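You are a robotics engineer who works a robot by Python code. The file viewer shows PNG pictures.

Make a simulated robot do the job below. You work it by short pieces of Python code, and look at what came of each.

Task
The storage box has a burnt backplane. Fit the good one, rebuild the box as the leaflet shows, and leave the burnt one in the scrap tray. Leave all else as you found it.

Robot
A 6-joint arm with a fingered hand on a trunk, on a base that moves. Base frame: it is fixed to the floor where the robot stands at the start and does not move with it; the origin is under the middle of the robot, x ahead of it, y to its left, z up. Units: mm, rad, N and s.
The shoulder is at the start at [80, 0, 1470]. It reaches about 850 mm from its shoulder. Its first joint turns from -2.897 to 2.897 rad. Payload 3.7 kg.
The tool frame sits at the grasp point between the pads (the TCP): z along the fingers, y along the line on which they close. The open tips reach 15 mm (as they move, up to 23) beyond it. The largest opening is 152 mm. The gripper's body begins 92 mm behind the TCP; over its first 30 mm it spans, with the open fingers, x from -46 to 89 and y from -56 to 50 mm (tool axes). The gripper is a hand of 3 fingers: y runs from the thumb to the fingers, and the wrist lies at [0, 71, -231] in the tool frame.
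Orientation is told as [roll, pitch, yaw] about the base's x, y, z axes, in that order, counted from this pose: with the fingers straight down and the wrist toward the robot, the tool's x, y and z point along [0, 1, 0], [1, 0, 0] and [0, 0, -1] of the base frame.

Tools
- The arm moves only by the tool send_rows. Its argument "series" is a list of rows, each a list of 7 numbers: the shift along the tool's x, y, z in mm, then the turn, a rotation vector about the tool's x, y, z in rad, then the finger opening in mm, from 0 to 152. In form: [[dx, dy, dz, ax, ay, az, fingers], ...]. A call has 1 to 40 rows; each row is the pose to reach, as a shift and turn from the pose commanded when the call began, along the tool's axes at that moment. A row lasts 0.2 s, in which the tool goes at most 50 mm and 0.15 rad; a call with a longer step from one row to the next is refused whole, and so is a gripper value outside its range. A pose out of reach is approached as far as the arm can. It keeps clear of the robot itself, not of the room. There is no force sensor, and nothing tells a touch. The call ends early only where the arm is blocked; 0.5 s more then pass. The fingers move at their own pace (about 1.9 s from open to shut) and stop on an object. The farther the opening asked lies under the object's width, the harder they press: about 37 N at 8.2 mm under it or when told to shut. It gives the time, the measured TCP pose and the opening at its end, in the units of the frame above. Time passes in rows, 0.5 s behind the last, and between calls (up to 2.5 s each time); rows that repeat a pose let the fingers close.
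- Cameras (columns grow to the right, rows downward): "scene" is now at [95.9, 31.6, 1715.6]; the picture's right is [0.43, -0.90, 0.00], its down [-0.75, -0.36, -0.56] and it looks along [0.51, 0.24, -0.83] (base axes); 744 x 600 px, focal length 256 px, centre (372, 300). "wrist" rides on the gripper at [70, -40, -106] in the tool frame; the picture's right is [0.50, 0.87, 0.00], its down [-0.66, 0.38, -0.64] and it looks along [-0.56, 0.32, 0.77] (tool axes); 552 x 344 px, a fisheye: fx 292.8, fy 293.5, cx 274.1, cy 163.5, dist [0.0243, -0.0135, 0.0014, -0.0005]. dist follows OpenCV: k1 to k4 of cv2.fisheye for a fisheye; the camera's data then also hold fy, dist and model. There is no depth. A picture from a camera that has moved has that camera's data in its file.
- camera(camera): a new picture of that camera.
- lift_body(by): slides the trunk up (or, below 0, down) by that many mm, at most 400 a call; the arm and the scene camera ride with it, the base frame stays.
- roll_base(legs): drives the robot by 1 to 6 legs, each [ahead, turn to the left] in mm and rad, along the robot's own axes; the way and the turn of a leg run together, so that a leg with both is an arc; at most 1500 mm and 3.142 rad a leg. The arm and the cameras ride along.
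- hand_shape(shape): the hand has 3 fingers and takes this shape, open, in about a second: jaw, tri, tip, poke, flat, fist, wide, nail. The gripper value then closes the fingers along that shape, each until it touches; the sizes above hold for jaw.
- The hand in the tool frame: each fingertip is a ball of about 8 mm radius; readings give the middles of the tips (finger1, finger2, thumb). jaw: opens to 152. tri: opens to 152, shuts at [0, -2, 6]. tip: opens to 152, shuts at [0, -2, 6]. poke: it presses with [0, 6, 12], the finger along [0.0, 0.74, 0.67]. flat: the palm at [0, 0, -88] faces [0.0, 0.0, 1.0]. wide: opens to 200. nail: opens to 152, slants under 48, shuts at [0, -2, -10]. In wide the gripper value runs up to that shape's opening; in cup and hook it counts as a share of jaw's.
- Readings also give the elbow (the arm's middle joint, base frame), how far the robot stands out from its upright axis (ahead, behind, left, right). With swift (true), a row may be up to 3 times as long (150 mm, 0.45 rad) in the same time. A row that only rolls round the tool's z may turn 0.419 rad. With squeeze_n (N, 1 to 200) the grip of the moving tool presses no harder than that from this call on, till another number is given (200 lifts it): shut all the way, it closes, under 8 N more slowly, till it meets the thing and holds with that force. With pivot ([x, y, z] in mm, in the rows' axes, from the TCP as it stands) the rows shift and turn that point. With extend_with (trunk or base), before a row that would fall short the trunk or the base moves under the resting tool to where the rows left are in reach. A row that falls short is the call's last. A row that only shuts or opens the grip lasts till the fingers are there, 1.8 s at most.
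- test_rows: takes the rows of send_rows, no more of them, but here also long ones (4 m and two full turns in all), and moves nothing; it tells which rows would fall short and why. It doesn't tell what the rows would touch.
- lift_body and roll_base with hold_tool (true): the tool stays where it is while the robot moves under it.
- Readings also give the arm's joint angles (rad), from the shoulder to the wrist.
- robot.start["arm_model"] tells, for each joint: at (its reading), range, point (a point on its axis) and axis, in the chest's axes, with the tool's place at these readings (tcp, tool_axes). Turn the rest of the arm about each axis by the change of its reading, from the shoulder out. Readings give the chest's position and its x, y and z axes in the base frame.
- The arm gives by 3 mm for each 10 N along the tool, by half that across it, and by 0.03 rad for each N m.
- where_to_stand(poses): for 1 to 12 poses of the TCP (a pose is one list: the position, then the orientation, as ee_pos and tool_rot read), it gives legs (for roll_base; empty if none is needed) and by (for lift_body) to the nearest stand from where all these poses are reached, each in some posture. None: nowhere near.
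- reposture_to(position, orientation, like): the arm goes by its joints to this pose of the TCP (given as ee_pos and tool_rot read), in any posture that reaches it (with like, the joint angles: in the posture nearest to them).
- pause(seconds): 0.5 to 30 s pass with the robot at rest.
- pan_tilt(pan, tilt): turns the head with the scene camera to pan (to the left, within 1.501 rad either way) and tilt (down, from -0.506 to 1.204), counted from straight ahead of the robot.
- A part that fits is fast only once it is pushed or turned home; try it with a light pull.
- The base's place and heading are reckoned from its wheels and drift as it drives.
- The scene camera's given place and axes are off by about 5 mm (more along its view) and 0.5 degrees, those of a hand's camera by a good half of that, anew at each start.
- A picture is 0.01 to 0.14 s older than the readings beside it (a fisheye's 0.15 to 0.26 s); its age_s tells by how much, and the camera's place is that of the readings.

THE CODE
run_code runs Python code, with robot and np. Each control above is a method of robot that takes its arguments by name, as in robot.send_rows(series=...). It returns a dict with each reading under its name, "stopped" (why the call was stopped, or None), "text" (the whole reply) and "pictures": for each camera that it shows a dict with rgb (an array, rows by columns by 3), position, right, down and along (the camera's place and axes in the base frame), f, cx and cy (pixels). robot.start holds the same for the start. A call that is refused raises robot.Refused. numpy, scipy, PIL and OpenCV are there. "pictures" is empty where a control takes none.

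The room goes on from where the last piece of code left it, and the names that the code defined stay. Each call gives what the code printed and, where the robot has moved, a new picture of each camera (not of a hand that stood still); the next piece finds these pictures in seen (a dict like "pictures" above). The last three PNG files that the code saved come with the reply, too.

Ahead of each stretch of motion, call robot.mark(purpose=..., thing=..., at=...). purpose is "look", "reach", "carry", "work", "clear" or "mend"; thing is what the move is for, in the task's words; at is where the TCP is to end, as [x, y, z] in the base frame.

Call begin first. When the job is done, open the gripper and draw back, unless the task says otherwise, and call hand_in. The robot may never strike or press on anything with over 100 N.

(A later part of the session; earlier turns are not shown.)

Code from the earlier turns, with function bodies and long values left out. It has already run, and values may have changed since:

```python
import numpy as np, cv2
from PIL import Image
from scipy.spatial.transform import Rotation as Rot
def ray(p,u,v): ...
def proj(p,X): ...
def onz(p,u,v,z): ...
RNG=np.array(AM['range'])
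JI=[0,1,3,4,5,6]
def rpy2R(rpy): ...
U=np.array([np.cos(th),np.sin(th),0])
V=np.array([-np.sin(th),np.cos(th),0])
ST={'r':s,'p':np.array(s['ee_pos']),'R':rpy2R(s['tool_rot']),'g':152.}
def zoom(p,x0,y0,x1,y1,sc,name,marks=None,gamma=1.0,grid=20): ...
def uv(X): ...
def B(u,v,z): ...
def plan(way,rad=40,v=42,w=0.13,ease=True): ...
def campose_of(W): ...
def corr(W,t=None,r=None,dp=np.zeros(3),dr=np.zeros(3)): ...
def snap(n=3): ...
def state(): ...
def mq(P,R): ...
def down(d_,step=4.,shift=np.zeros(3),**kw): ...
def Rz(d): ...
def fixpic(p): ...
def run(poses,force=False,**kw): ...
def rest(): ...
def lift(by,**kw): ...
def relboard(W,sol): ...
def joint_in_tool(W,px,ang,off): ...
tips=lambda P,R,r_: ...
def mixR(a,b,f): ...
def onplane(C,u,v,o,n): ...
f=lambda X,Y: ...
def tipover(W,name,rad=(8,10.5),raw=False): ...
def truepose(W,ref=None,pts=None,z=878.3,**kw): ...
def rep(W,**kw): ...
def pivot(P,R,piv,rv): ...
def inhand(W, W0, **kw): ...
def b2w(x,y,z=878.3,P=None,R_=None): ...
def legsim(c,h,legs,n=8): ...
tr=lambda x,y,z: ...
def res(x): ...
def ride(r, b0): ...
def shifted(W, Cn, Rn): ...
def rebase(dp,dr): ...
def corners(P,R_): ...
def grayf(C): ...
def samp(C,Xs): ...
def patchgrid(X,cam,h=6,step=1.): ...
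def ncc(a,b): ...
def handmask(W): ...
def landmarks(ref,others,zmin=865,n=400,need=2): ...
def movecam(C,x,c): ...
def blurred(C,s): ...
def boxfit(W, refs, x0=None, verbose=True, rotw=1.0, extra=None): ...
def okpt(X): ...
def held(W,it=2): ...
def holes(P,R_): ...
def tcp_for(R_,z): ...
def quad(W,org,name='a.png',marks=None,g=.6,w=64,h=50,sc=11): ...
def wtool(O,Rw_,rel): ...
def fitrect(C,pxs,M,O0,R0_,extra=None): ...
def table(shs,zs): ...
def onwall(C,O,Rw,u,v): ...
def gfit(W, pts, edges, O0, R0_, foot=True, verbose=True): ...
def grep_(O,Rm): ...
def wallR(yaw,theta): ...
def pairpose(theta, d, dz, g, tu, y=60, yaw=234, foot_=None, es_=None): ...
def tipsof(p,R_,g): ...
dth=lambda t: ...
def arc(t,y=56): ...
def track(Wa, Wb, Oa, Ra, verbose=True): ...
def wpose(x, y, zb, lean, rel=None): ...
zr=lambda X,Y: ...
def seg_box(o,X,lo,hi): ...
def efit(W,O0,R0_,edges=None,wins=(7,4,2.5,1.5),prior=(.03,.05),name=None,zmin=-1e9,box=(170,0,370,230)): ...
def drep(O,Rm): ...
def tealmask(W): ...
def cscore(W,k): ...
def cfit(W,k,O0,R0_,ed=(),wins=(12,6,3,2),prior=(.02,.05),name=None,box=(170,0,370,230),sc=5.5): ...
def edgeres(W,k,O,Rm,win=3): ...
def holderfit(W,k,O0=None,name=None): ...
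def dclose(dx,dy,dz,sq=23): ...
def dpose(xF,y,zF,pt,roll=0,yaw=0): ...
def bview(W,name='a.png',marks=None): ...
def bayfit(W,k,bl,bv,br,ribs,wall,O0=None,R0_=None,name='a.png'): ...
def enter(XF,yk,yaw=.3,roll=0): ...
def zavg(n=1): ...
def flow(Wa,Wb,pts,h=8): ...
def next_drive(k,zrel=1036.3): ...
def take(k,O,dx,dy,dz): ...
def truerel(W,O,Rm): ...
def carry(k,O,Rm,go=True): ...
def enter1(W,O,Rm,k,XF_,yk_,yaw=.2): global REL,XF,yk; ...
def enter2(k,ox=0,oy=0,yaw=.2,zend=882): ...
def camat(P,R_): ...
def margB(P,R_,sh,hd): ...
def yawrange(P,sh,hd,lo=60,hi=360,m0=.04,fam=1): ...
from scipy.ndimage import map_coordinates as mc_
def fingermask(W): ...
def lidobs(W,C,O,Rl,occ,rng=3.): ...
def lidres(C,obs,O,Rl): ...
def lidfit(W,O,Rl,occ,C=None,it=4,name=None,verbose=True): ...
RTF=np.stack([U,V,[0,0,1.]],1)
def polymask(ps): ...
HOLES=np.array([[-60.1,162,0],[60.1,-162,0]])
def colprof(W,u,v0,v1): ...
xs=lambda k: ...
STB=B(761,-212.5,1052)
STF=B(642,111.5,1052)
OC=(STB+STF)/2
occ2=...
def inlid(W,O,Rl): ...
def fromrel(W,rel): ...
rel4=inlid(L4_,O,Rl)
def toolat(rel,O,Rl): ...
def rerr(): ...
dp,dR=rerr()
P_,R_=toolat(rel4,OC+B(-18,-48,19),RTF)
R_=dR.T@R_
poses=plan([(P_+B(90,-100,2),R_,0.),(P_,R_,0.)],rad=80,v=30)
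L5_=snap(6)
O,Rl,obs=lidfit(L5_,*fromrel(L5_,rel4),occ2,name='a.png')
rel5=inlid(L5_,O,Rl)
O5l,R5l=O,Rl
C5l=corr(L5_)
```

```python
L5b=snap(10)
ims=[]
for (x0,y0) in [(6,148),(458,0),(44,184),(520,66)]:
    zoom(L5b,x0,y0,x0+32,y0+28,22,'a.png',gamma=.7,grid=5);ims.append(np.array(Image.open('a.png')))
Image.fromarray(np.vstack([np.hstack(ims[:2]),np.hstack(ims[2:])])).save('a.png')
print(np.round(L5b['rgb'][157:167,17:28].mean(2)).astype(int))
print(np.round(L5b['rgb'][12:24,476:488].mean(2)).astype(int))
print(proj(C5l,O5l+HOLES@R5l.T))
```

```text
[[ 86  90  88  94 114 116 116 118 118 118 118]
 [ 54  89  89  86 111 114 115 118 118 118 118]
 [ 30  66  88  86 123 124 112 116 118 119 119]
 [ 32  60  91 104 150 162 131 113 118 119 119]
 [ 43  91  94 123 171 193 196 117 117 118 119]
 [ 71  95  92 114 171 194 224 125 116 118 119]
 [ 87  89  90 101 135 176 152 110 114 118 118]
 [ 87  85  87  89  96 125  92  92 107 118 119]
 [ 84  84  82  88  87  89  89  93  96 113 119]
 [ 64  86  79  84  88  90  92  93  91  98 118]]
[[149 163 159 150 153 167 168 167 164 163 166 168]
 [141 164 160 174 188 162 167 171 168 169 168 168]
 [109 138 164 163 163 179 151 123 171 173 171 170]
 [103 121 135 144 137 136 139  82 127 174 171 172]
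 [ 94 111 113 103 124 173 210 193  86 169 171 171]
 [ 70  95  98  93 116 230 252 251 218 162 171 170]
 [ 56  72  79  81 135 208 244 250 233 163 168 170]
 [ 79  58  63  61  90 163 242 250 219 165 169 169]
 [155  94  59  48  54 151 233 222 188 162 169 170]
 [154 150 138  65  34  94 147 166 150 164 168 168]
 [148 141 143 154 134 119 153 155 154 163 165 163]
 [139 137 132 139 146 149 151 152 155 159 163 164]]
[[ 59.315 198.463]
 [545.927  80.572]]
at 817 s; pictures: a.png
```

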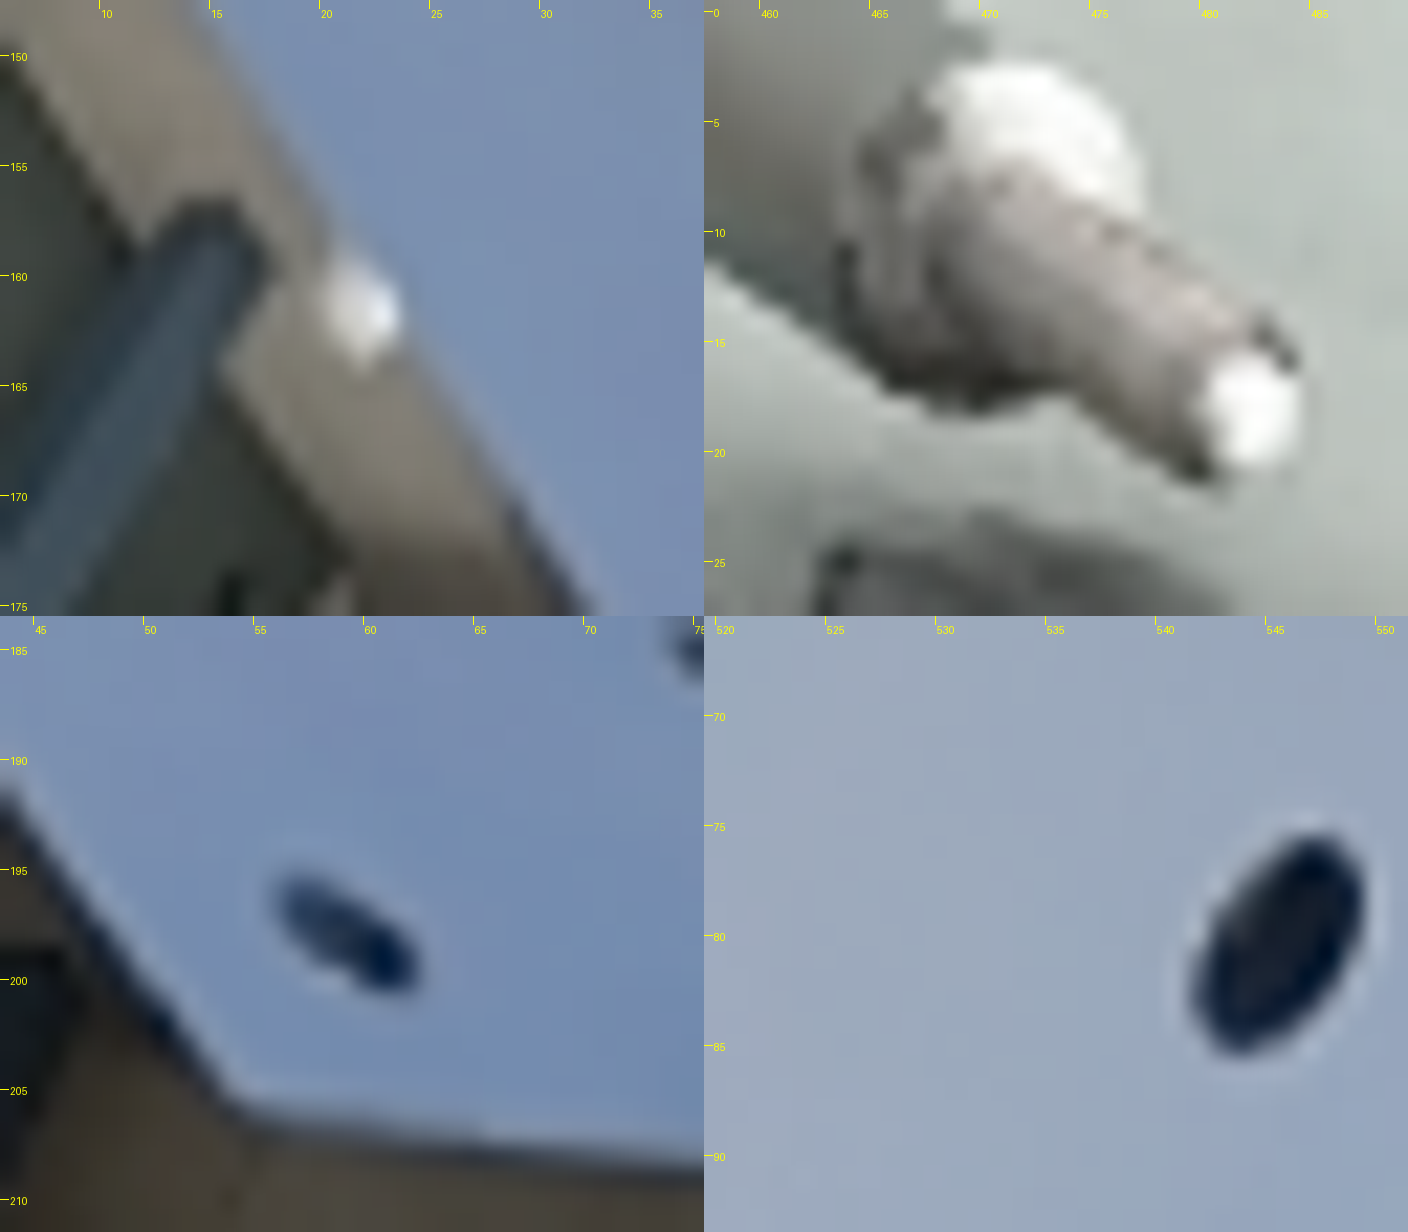

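```python
def meanpose(n=12):
    ps=[robot.camera(camera='wrist')['pictures']['wrist'] for _ in range(n)]
    pp=[campose_of(fixpic(p)) for p in ps]
    print('spread',np.std([p for p,R_ in pp],0).round(2))
    W=fixpic(ps[-1]);W['rgb']=np.mean([x['rgb'].astype(float) for x in ps],0).round().astype(np.uint8);return W
for W_ in (L5_,L5b):
    p,R_=campose_of(W_);print(uv(p),np.degrees(Rot.from_matrix(RTF.T@R_@ST['R'].T@RTF).as_rotvec()).round(2))
r=ST['r'];print(uv(np.array(r['ee_pos'])),np.degrees(Rot.from_matrix(RTF.T@rpy2R(r['tool_rot'])@ST['R'].T@RTF).as_rotvec()).round(2))
pf,pb=(22.0,161.8),(482.3,18.1)
for z in (1049,1051,1053,1055):
    a,b=onz(C5l,*pf,z),onz(C5l,*pb,z);print(z,uv(a),uv(b),np.linalg.norm(a-b).round(1),'yaw',round(np.degrees(np.arctan2((a-b)@V,(a-b)@U)-np.arctan2(162,-60.1)),2))
b=onz(C5l,*pb,1052)
for zz in (1036,1038,1040,1042): print(zz,proj(C5l,np.r_[b[:2],zz]))
for q,h_ in (((59.2,198.3),HOLES[0]),((545.6,80.4),HOLES[1])):
    d=ray(C5l,*q);n=R5l[:,2];X_=C5l['position']+d*((O5l-C5l['position'])@n)/(d@n);print((R5l.T@(X_-O5l)).round(2),uv(X_))
```

```text
[ 694.3 -101.7 1086.7] [-0.34  0.81 -0.34]
[ 694.3 -101.7 1086.7] [-0.34  0.81 -0.34]
[ 694.4 -101.6 1087.5] [-0.44  0.86 -0.19]
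1049 [ 645.5  109.4 1049. ] [ 763.3 -211.3 1049. ] 341.6 yaw -0.19
1051 [ 647.7  106.2 1051. ] [ 763.7 -209.6 1051. ] 336.5 yaw -0.19
1053 [ 649.9  103.1 1053. ] [ 764.1 -208.  1053. ] 331.3 yaw -0.19
1055 [ 652.1   99.9 1055. ] [ 764.5 -206.3 1055. ] 326.2 yaw -0.19
1036 [[466.738   7.63 ]]
1038 [[468.581   8.836]]
1040 [[470.453  10.07 ]]
1042 [[472.354  11.333]]
[-59.88 162.    -0.  ] [ 625.6   63.9 1069. ]
[  60.14 -161.62   -0.  ] [ 745.7 -259.7 1069.2]
at 817 s; pictures: none, as the robot has not moved
```

```python
from scipy.optimize import brentq
ZT=brentq(lambda z:np.linalg.norm(onz(C5l,*pf,z)-onz(C5l,*pb,z))-345.2,1040,1060)
SF,SB=onz(C5l,*pf,ZT),onz(C5l,*pb,ZT);print(ZT,uv(SF),uv(SB))
HOL=np.array([[-59.95,162,0],[60.1,-161.7,0]])
yw=np.degrees(np.arctan2((SF-SB)@V,(SF-SB)@U)-np.arctan2(*(HOL[0]-HOL[1])[1::-1]))
RLT=RTF@Rz(yw);OLT=(SF+SB)/2-RLT@HOL.mean(0);print(yw,uv(OLT))
def lidmove(O,Rl,O2,R2_):
    Q=R2_@Rl.T;pm=campose_of(WLAST)[0]
    return ST['p']+(O2+Q@(pm-O)-pm),Q@ST['R']
WLAST=L5_
P_,R_=lidmove(O5l,R5l,OLT+[0,0,6],RLT)
poses=plan([(P_+B(-3,-8,4),R_,0.),(P_,R_,0.)],rad=8,v=12);poses.insert(-1,((poses[-2][0]+poses[-1][0])/2,R_,0.))
r=run(poses);rest();state()
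def lidlook(rel,name='a.png'):
    global WLAST
    W=snap(6);WLAST=W
    O,Rl,obs=lidfit(W,*fromrel(W,rel),occ2,name=None);rel=inlid(W,O,Rl)
    print('holes - studs FL',uv(O+Rl@HOL[0]-SF),'BR',uv(O+Rl@HOL[1]-SB))
    r=ST['r'];p,R_=np.array(r['ee_pos']),rpy2R(r['tool_rot']);O_,Rl_=p+R_@rel[0],R_@rel[1]
    print('  by other reading FL',uv(O_+Rl_@HOL[0]-SF),'BR',uv(O_+Rl_@HOL[1]-SB))
    ims=[]
    for (x0,y0) in [(44,184),(520,66)]:
        zoom(W,x0,y0,x0+32,y0+28,22,name,gamma=.7,grid=5);ims.append(np.array(Image.open(name)))
    big=np.array(Image.fromarray(W['rgb']).resize((1408,877),Image.BICUBIC))
    Image.fromarray(np.vstack([np.hstack(ims),big])).save(name)
    return W,O,Rl,rel
L6_,O6l,R6l,rel6=lidlook(rel5)
```

```text
1047.616352273406 [ 644.   111.6 1047.6] [ 763.  -212.4 1047.6]
-0.18337616375219823 [ 703.4  -50.6 1047.6]
rows 8 margin 0.096 max dq 0.03 bad [] q end [-1.2   0.35  0.    1.89  0.53 -1.78  2.56]
{'stopped': None, 't': 819.1, 'finger_gap': 28.3, 'joint angles': [-1.197, 0.361, 0.0, 1.869, 0.531, -1.778, 2.566], 'robot x, y, heading': [307.6, -77.0, -0.738]} chest z 1478.1
meas-cmd uv [ 1.4 -1.7 -2.1] [-0.004  0.01  -0.005]
tcp [ 711.2  -56.4 1071.1] cmd [ 709.9  -54.7 1073.1] rot err [-0.004  0.01  -0.005] gap 28.3 [[8.2, 5.3, 0.8], [-18.5, 11.1, 4.1], [-0.1, -9.8, -0.3]]
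lid [ 702.3  -51.9 1052.7] roll(+V end up),pitch(front up),yaw [ 0.21 -0.18 -0.2 ] n 172 rms 0.45 {'sl': (78, -0.06), 'y0': (9, -0.1), 'y1': (23, -0.05), 'hl': (31, 0.03), 'hw': (31, -0.02)}
tcp in lid [ 8.7 -3.7 17.8] tool rot in lid [-0.13 -1.24  2.14]
holes - studs FL [-1.1 -1.3  5.5] BR [-1.1 -1.3  4.6]
  by other reading FL [-0.9 -2.1  5.9] BR [-0.6 -2.   5.5]
at 820 s; pictures: scene, wrist, a.png
```

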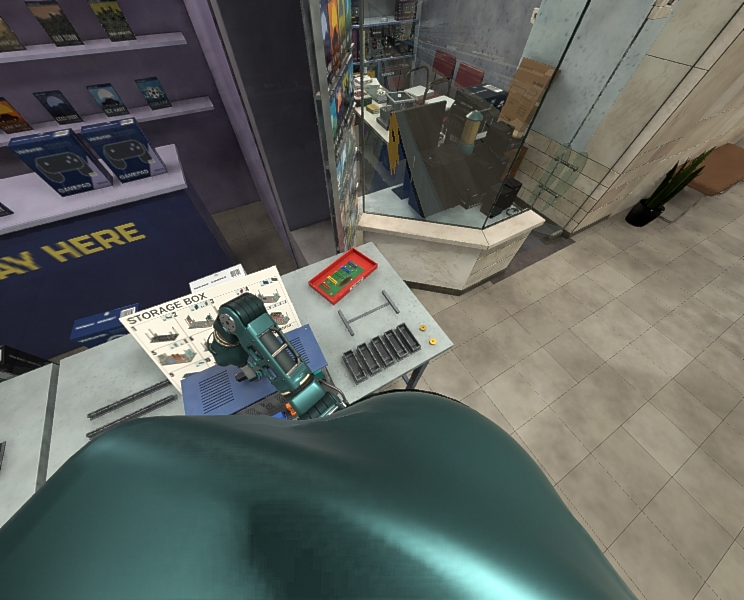

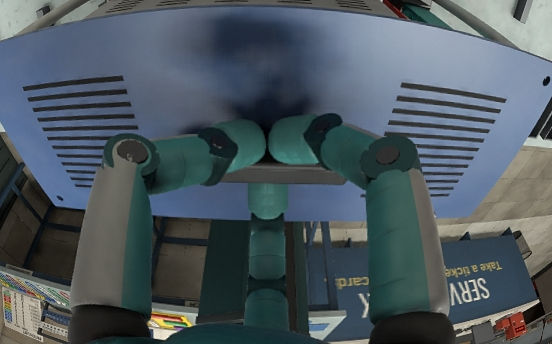

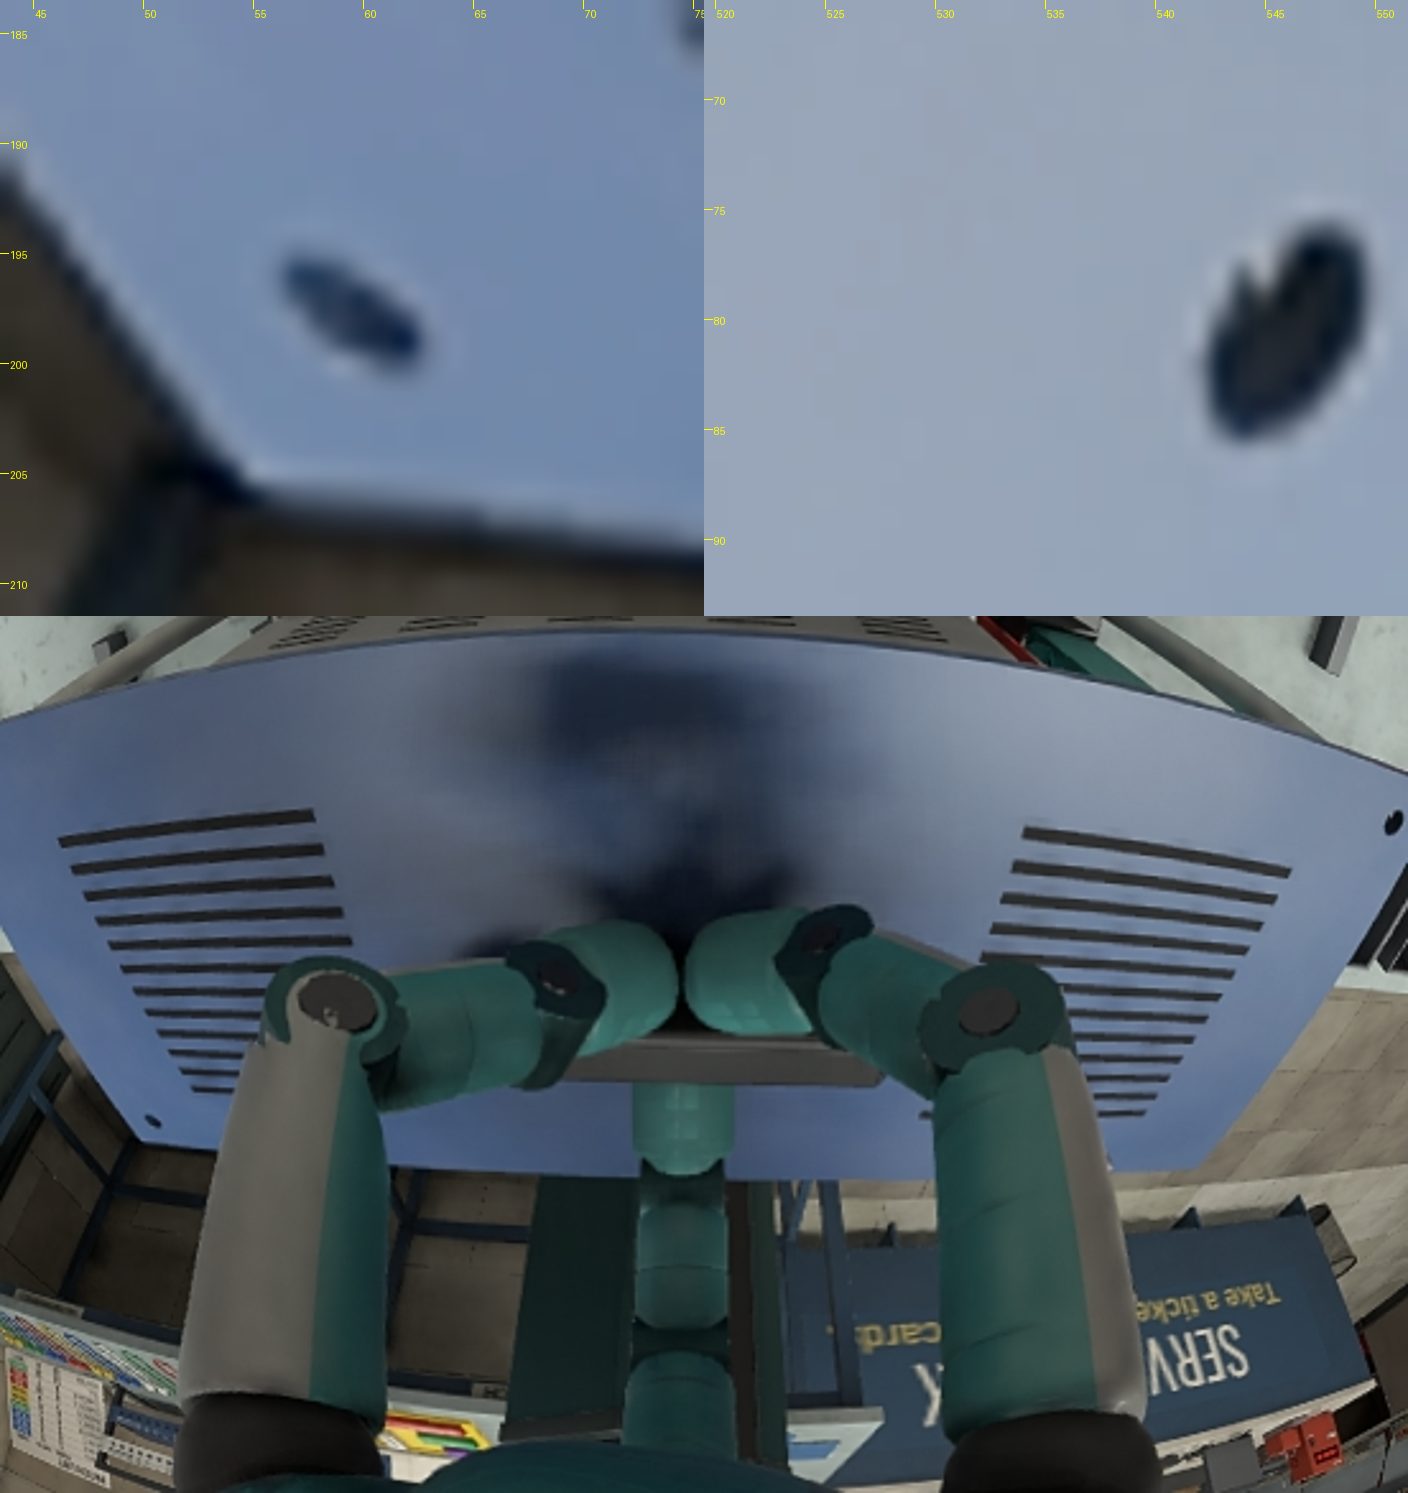

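```python
C6l=corr(L6_)
mk=[]
for z in np.arange(900,1048,8.):
    P0_=np.r_[SB[:2],z];mk.append(proj(C6l,P0_)[0])
mk.append(proj(C6l,SB)[0]);print(proj(C6l,SB),proj(C6l,SF))
zoom(L6_,420,0,552,95,10,'a.png',marks=mk,gamma=.7,grid=10)
BLp=SB+RLT@np.array([0,324,0.])
mk=[proj(C6l,np.r_[BLp[:2],z])[0] for z in np.arange(900,1040,8.)]
zoom(L6_,0,0,132,60,10,'b.png',marks=mk,gamma=.7,grid=10)
mk=[proj(C5l,np.r_[SB[:2],z])[0] for z in np.arange(1000,1048,4.)]
zoom(L5b,420,0,552,50,10,'c.png',marks=mk,gamma=.7,grid=10)
```

```text
[[540.856  74.45 ]] [[ 60.522 191.909]]
at 820 s; pictures: a.png, b.png, c.png
```

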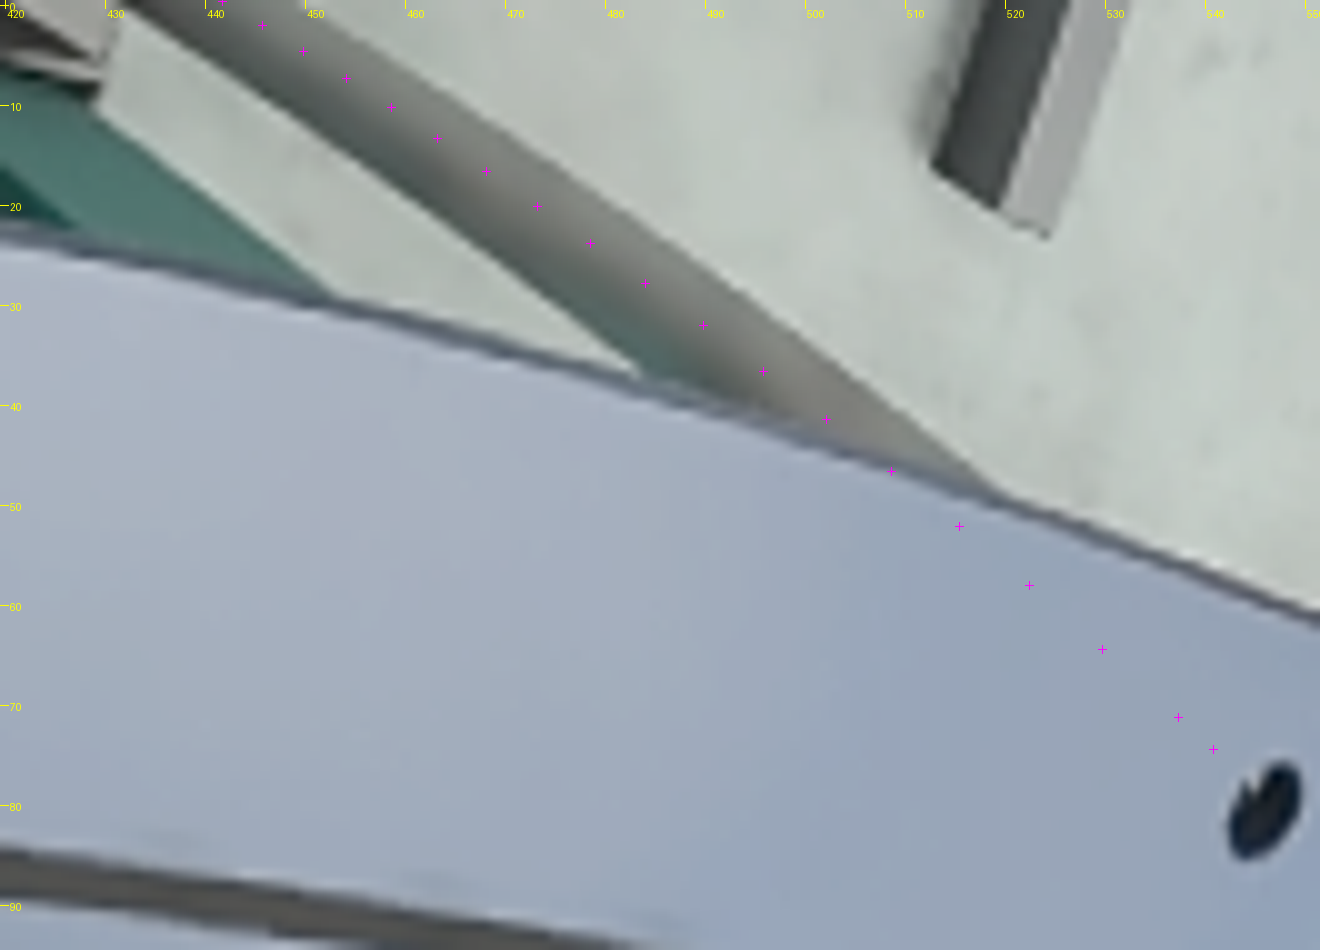

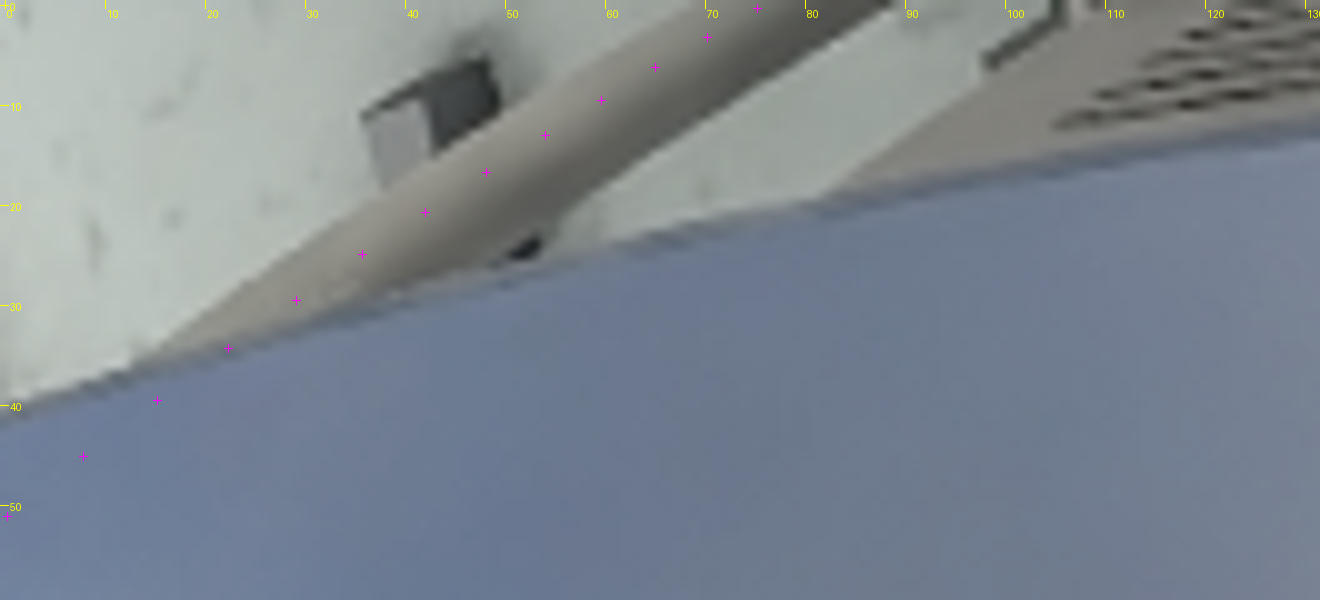

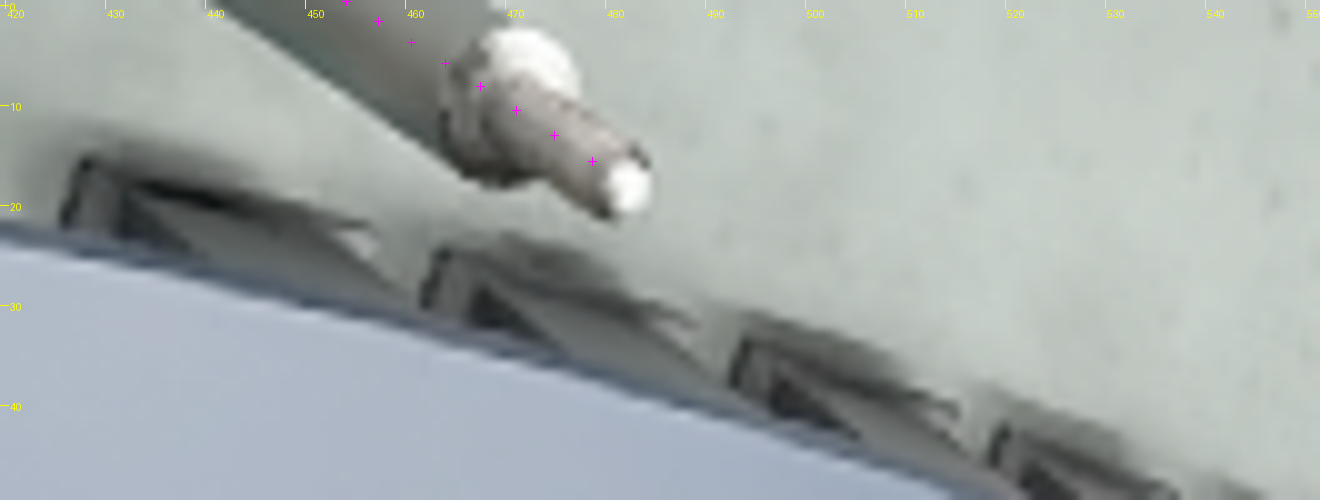

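```python
r=down(7.5,step=1.9,shift=B(.6,1.6,0));rest();state()
L7_,O7l,R7l,rel7=lidlook(rel6)
```

```text
rows 5 margin 0.228 max dq 0.02 bad [] q end [-1.2   0.35  0.    1.87  0.53 -1.76  2.55]
{'stopped': None, 't': 821.1, 'finger_gap': 28.3, 'joint angles': [-1.201, 0.356, 0.0, 1.852, 0.527, -1.758, 2.557], 'robot x, y, heading': [307.6, -77.0, -0.738]} chest z 1478.1
meas-cmd uv [ 1.6 -0.2 -1.4] [-0.004  0.011 -0.005]
tcp [ 712.4  -53.1 1063.9] cmd [ 710.5  -53.1 1065.6] rot err [-0.004  0.011 -0.003] gap 28.3 [[8.2, 5.3, 0.8], [-18.5, 11.1, 4.1], [0.0, -10.0, -0.8]]
lid [ 702.7  -49.2 1047.1] roll(+V end up),pitch(front up),yaw [ 1.95  0.11 -0.34] n 171 rms 0.5 {'sl': (79, -0.05), 'y0': (10, -0.16), 'y1': (22, -0.09), 'hl': (32, 0.01), 'hw': (28, 0.01)}
tcp in lid [ 8.7 -3.5 17.7] tool rot in lid [-1.87 -1.41  2.25]
holes - studs FL [-0.3  1.4  5.1] BR [-1.1  1.2 -6.2]
  by other reading FL [-0.   1.4  4.2] BR [ 0.4  1.7 -6.7]
at 822 s; pictures: scene, wrist, a.png
```

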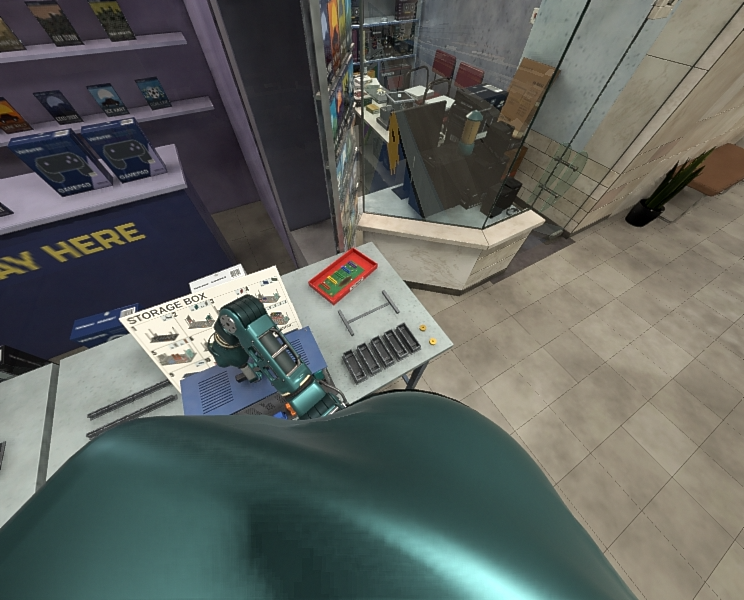

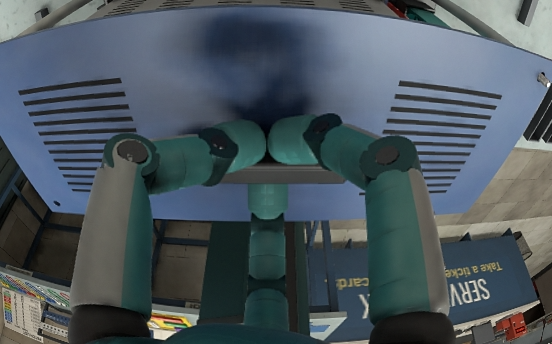

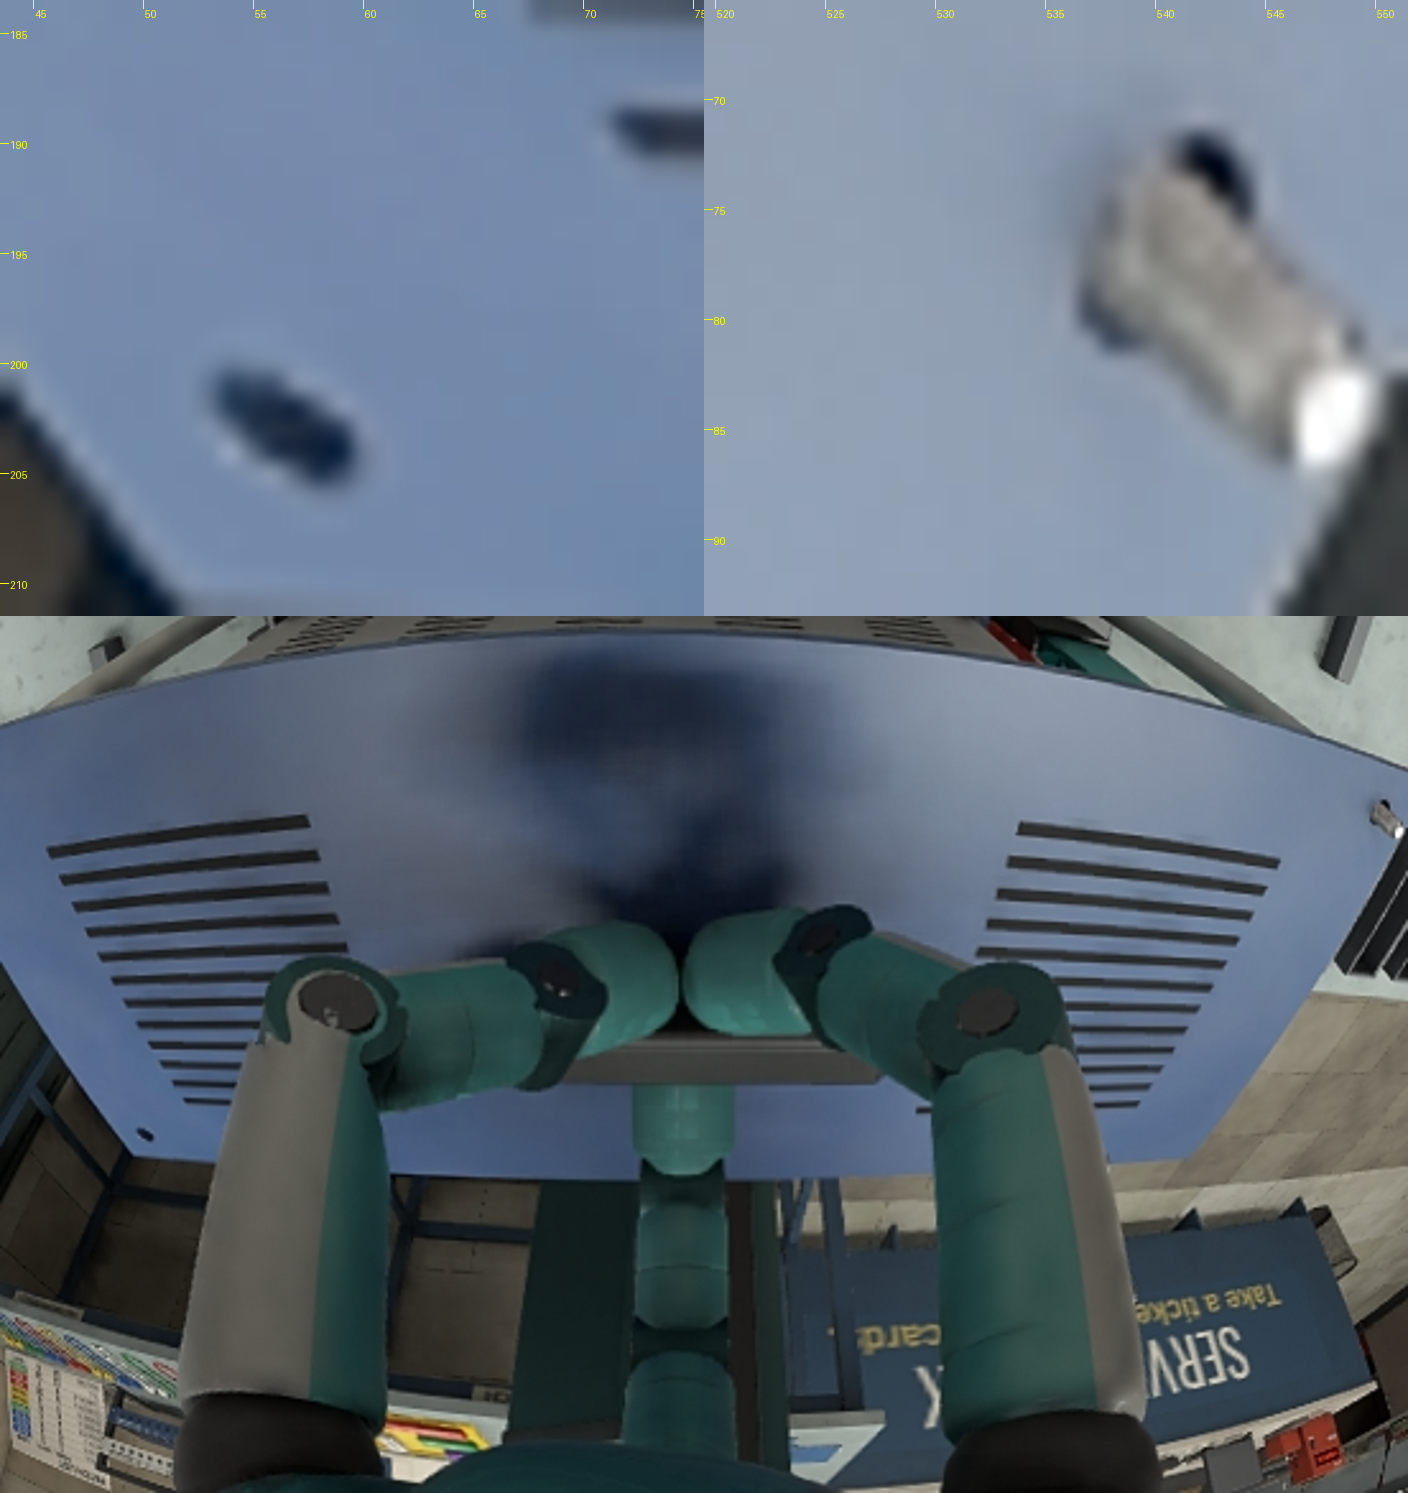

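```python
def postline(W,C,P0_,zs,rad=5.):
    # sideways offset of a vertical post from P0_, per height: edges found across the line of sight
    g=W['rgb'].astype(float).mean(2);d=np.r_[(P0_-C['position'])[:2],0];d/=np.linalg.norm(d);n=np.cross([0,0,1.],d);n*=np.sign(n@U);out=[]
    for z in zs:
        ts=np.linspace(-9,9,145);p=np.mean([mc_(g,proj(C,np.r_[P0_[:2],z+dz]+np.outer(ts,n)).T[::-1],order=3,mode='nearest') for dz in (-2,-1,0,1,2)],0);gr=np.gradient(p)
        e=[]
        for s in (-1,1):
            w=np.clip(s*gr,0,None)*(ts*s>2);k=np.argmax(w);sl=slice(max(k-7,0),k+8);e.append((w[sl]*ts[sl]).sum()/w[sl].sum())
        out.append((z,round((e[0]+e[1])/2,2),round(e[1]-e[0],2)))
    return out,uv(n*10)/10
C7l=corr(L7_)
for W_,Cc,O_,Rl_ in ((L6_,C6l,O6l,R6l),(L7_,C7l,O7l,R7l)):
    for M_ in (HOL[1],np.array([60.1,162,0])):
        P0_=O_+Rl_@M_;o,n=postline(W_,Cc,P0_,np.arange(950,992,6.));print(M_,n,[(float(a),float(b),float(c_)) for a,b,c_ in o])
Hb=O7l+R7l@HOL[1]
for z in (1048,1049,1050,1051): print(z,uv(onz(C7l,548.2,84.2,z)-Hb))
print(uv(Hb),proj(C7l,Hb),uv(O7l+R7l@HOL[0]))
```

```text
[  60.1 -161.7    0. ] [ 0.96 -0.27  0.  ] [(950.0, -0.33, 9.83), (956.0, -0.34, 9.93), (962.0, -0.3, 9.89), (968.0, -0.36, 9.89), (974.0, -0.3, 9.9), (980.0, -0.24, 9.83), (986.0, -0.97, 11.22)]
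[ 60.1 162.    0. ] [ 0.97  0.25 -0.  ] [(950.0, -0.15, 9.5), (956.0, -0.09, 9.58), (962.0, -0.08, 9.55), (968.0, -0.19, 9.51), (974.0, -0.73, 8.59), (980.0, -1.38, 10.06), (986.0, -1.02, 9.14)]
[  60.1 -161.7    0. ] [ 0.96 -0.27  0.  ] [(950.0, -0.4, 9.69), (956.0, -0.38, 9.64), (962.0, -0.41, 9.8), (968.0, -0.38, 9.81), (974.0, -1.34, 11.65), (980.0, -0.4, 9.79), (986.0, 0.42, 8.17)]
[ 60.1 162.    0. ] [ 0.97  0.25 -0.  ] [(950.0, -1.86, 9.78), (956.0, -1.83, 9.67), (962.0, -1.82, 9.72), (968.0, -1.97, 9.51), (974.0, 0.76, 15.64), (980.0, -2.32, 9.11), (986.0, -1.25, 7.13)]
1048 [-0.6 -1.9  6.6]
1049 [-0.2 -0.5  7.6]
1050 [0.2 0.9 8.6]
1051 [0.6 2.3 9.6]
[ 761.9 -211.2 1041.4] [[540.516  76.605]] [ 643.7  113.  1052.7]
at 822 s; pictures: none, as the robot has not moved
```

```python
P0_,R0c=ST['p'].copy(),ST['R'].copy();poses=[]
for a_,dz in ((.12,0),(.24,-.4),(.33,-1.),(.33,-2.),(.33,-3.)):
    p_,R_=pivot(P0_,R0c,np.r_[Hb[:2],P0_[2]],[0,0,np.radians(a_)]);poses.append((p_+[0,0,dz],R_,0.))
r=run(poses);rest();state()
L8_,O8l,R8l,rel8=lidlook(rel7)
C8l=corr(L8_)
def posts(W_,O_,Rl_):
    for M_ in (HOL[1],np.array([60.1,162,0])):
        o,n=postline(W_,corr(W_),O_+Rl_@M_,np.arange(944,970,5.));print(M_,np.round([b for a,b,c_ in o],2),np.round([c_ for a,b,c_ in o],1))
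posts(L8_,O8l,R8l)
```

```text
rows 5 margin 0.249 max dq 0.02 bad [] q end [-1.2   0.34  0.    1.87  0.53 -1.75  2.54]
{'stopped': None, 't': 822.7, 'finger_gap': 28.3, 'joint angles': [-1.201, 0.351, 0.0, 1.848, 0.525, -1.751, 2.553], 'robot x, y, heading': [307.6, -77.0, -0.738]} chest z 1478.1
meas-cmd uv [ 2.8  0.1 -1.1] [-0.004  0.01  -0.011]
tcp [ 712.2  -53.4 1061.5] cmd [ 709.6  -53.4 1062.6] rot err [-0.004  0.01  -0.009] gap 28.3 [[8.2, 5.3, 0.8], [-18.5, 11.1, 4.1], [-0.7, -9.4, 0.6]]
lid [ 702.8  -50.8 1044.7] roll(+V end up),pitch(front up),yaw [ 0.82  0.08 -0.26] n 172 rms 0.52 {'sl': (78, -0.07), 'y0': (9, -0.12), 'y1': (23, -0.07), 'hl': (30, 0.04), 'hw': (32, -0.01)}
tcp in lid [ 8.7 -3.7 17.8] tool rot in lid [-0.8  -1.44  2.2 ]
holes - studs FL [-0.4 -0.2 -0.5] BR [-0.8 -0.3 -5.3]
  by other reading FL [-0.3  0.9 -1.6] BR [ 0.4  1.2 -6.2]
[  60.1 -161.7    0. ] [0.07 0.04 0.09 0.03 0.11 0.06] [9.8 9.8 9.8 9.8 9.8 9.8]
[ 60.1 162.    0. ] [-1.   -0.94 -0.96 -0.93 -0.95  0.86] [ 9.7  9.7  9.8  9.7  9.8 13.5]
at 823 s; pictures: scene, wrist, a.png
```

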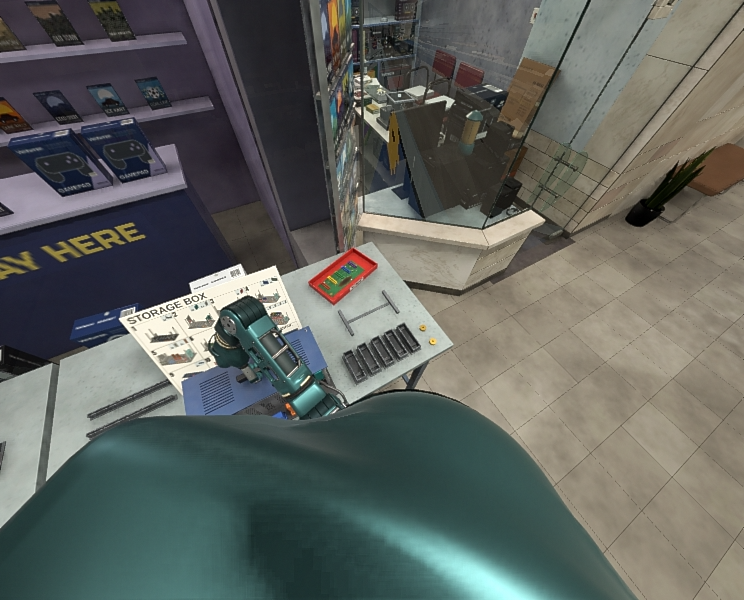

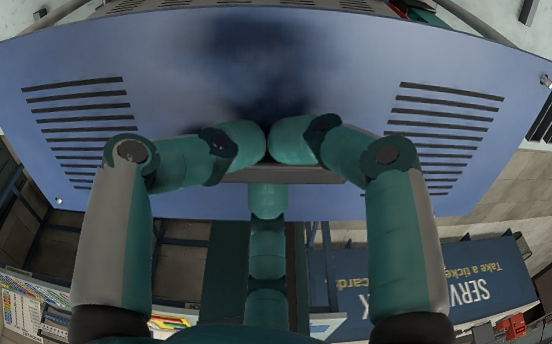

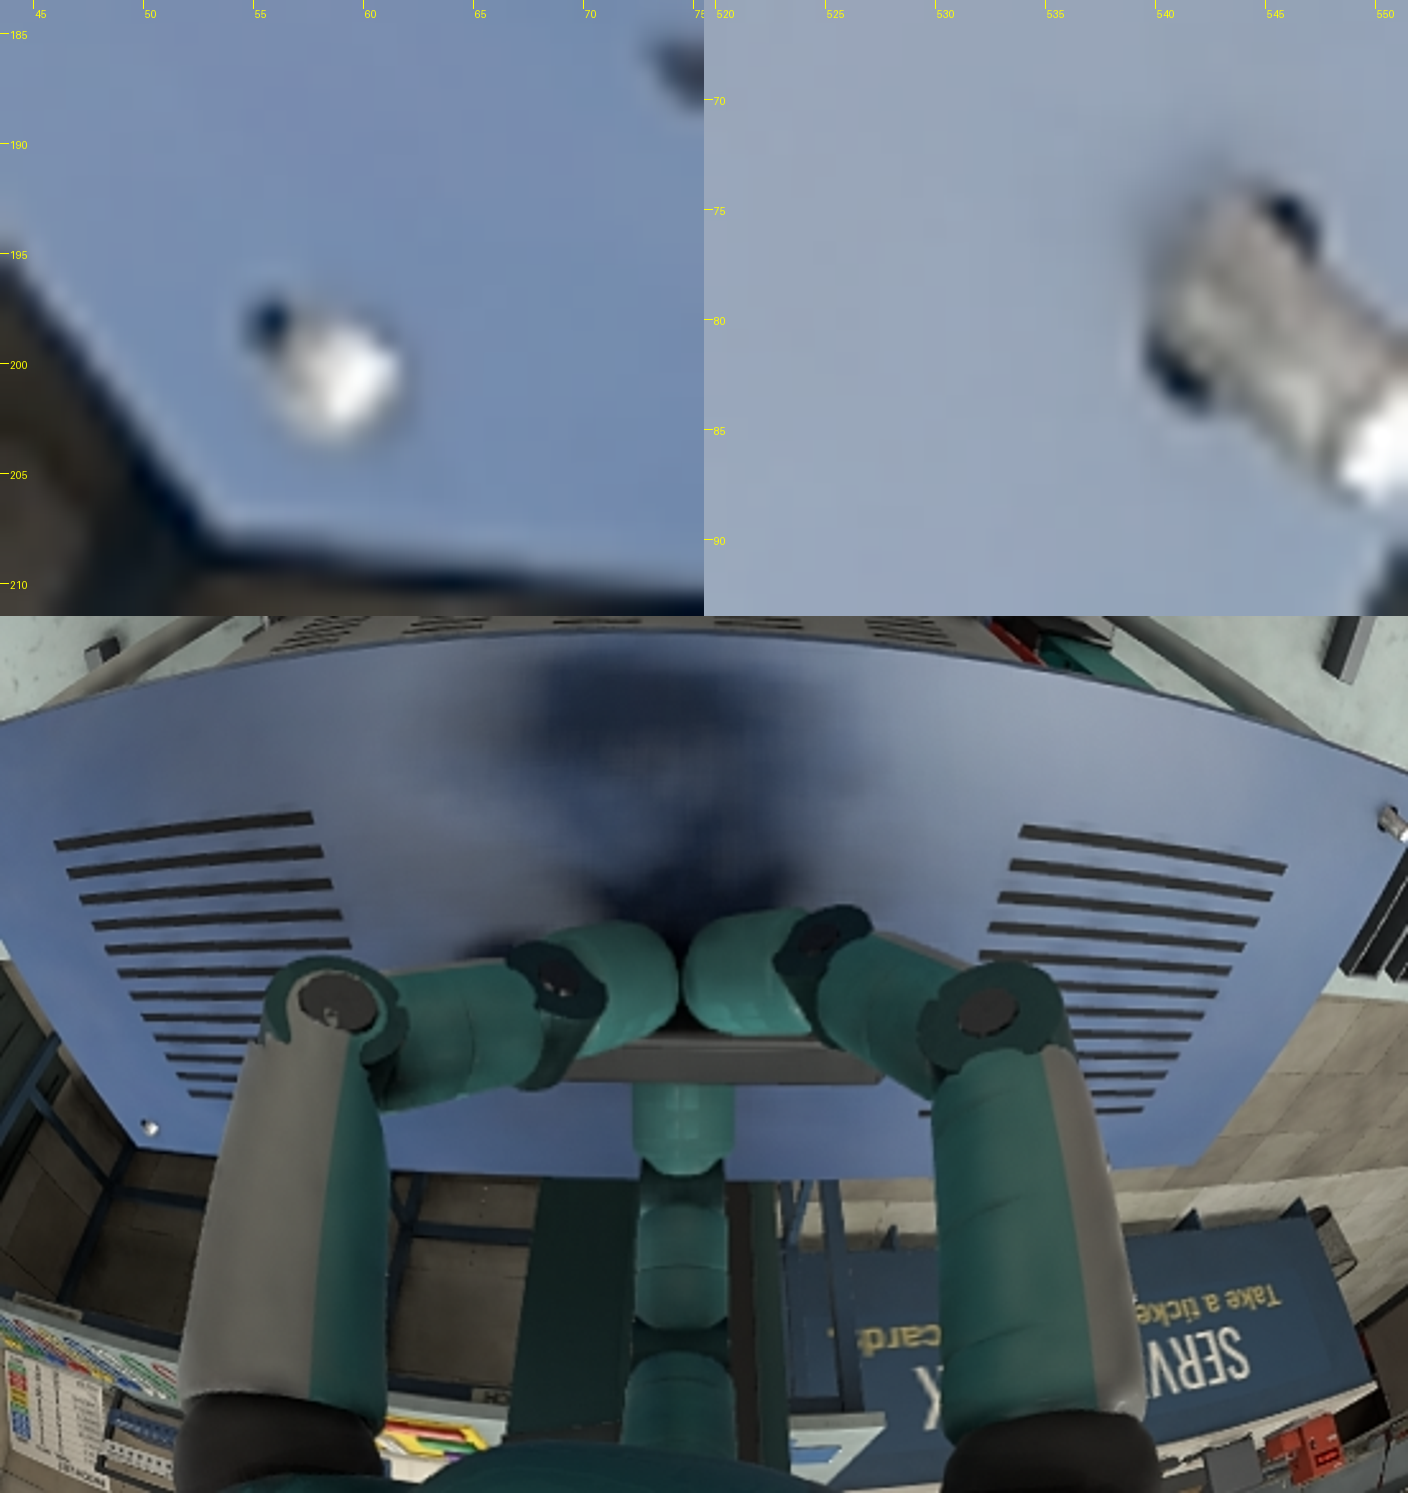

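```python
r=down(4.5,step=1.5,shift=B(-.29,0,0));rest();state()
L9_,O9l,R9l,rel9=lidlook(rel8);posts(L9_,O9l,R9l)
```

```text
rows 3 margin 0.26 max dq 0.02 bad [] q end [-1.2   0.33  0.    1.86  0.53 -1.74  2.54]
{'stopped': None, 't': 824.0, 'finger_gap': 28.3, 'joint angles': [-1.199, 0.344, 0.0, 1.843, 0.525, -1.74, 2.545], 'robot x, y, heading': [307.6, -77.0, -0.738]} chest z 1478.1
meas-cmd uv [ 2.3 -1.4  0.3] [-0.004  0.01  -0.009]
tcp [ 711.5  -54.9 1058.3] cmd [ 709.3  -53.4 1058.1] rot err [-0.004  0.01  -0.009] gap 28.3 [[9.1, 5.1, 0.2], [-18.5, 11.1, 4.1], [-0.7, -9.4, 0.6]]
lid [ 701.6  -51.1 1040.9] roll(+V end up),pitch(front up),yaw [-0.04  0.06 -0.09] n 168 rms 0.52 {'sl': (78, -0.06), 'y0': (9, 0.03), 'y1': (23, -0.06), 'hl': (29, -0.03), 'hw': (29, 0.03)}
tcp in lid [ 8.8 -3.9 17.8] tool rot in lid [ 0.03 -1.41  2.03]
holes - studs FL [-2.1 -0.6 -6.8] BR [-1.5 -0.5 -6.7]
  by other reading FL [-1.6 -0.8 -7.2] BR [-0.  -0.2 -7. ]
[  60.1 -161.7    0. ] [-0.3  -0.26 -0.27 -0.26 -0.29 -0.2 ] [9.8 9.8 9.9 9.8 9.8 9.8]
[ 60.1 162.    0. ] [-0.01 -0.04 -0.   -0.03 -0.05 -0.48] [9.7 9.7 9.6 9.7 9.5 8.9]
at 824 s; pictures: scene, wrist, a.png
```

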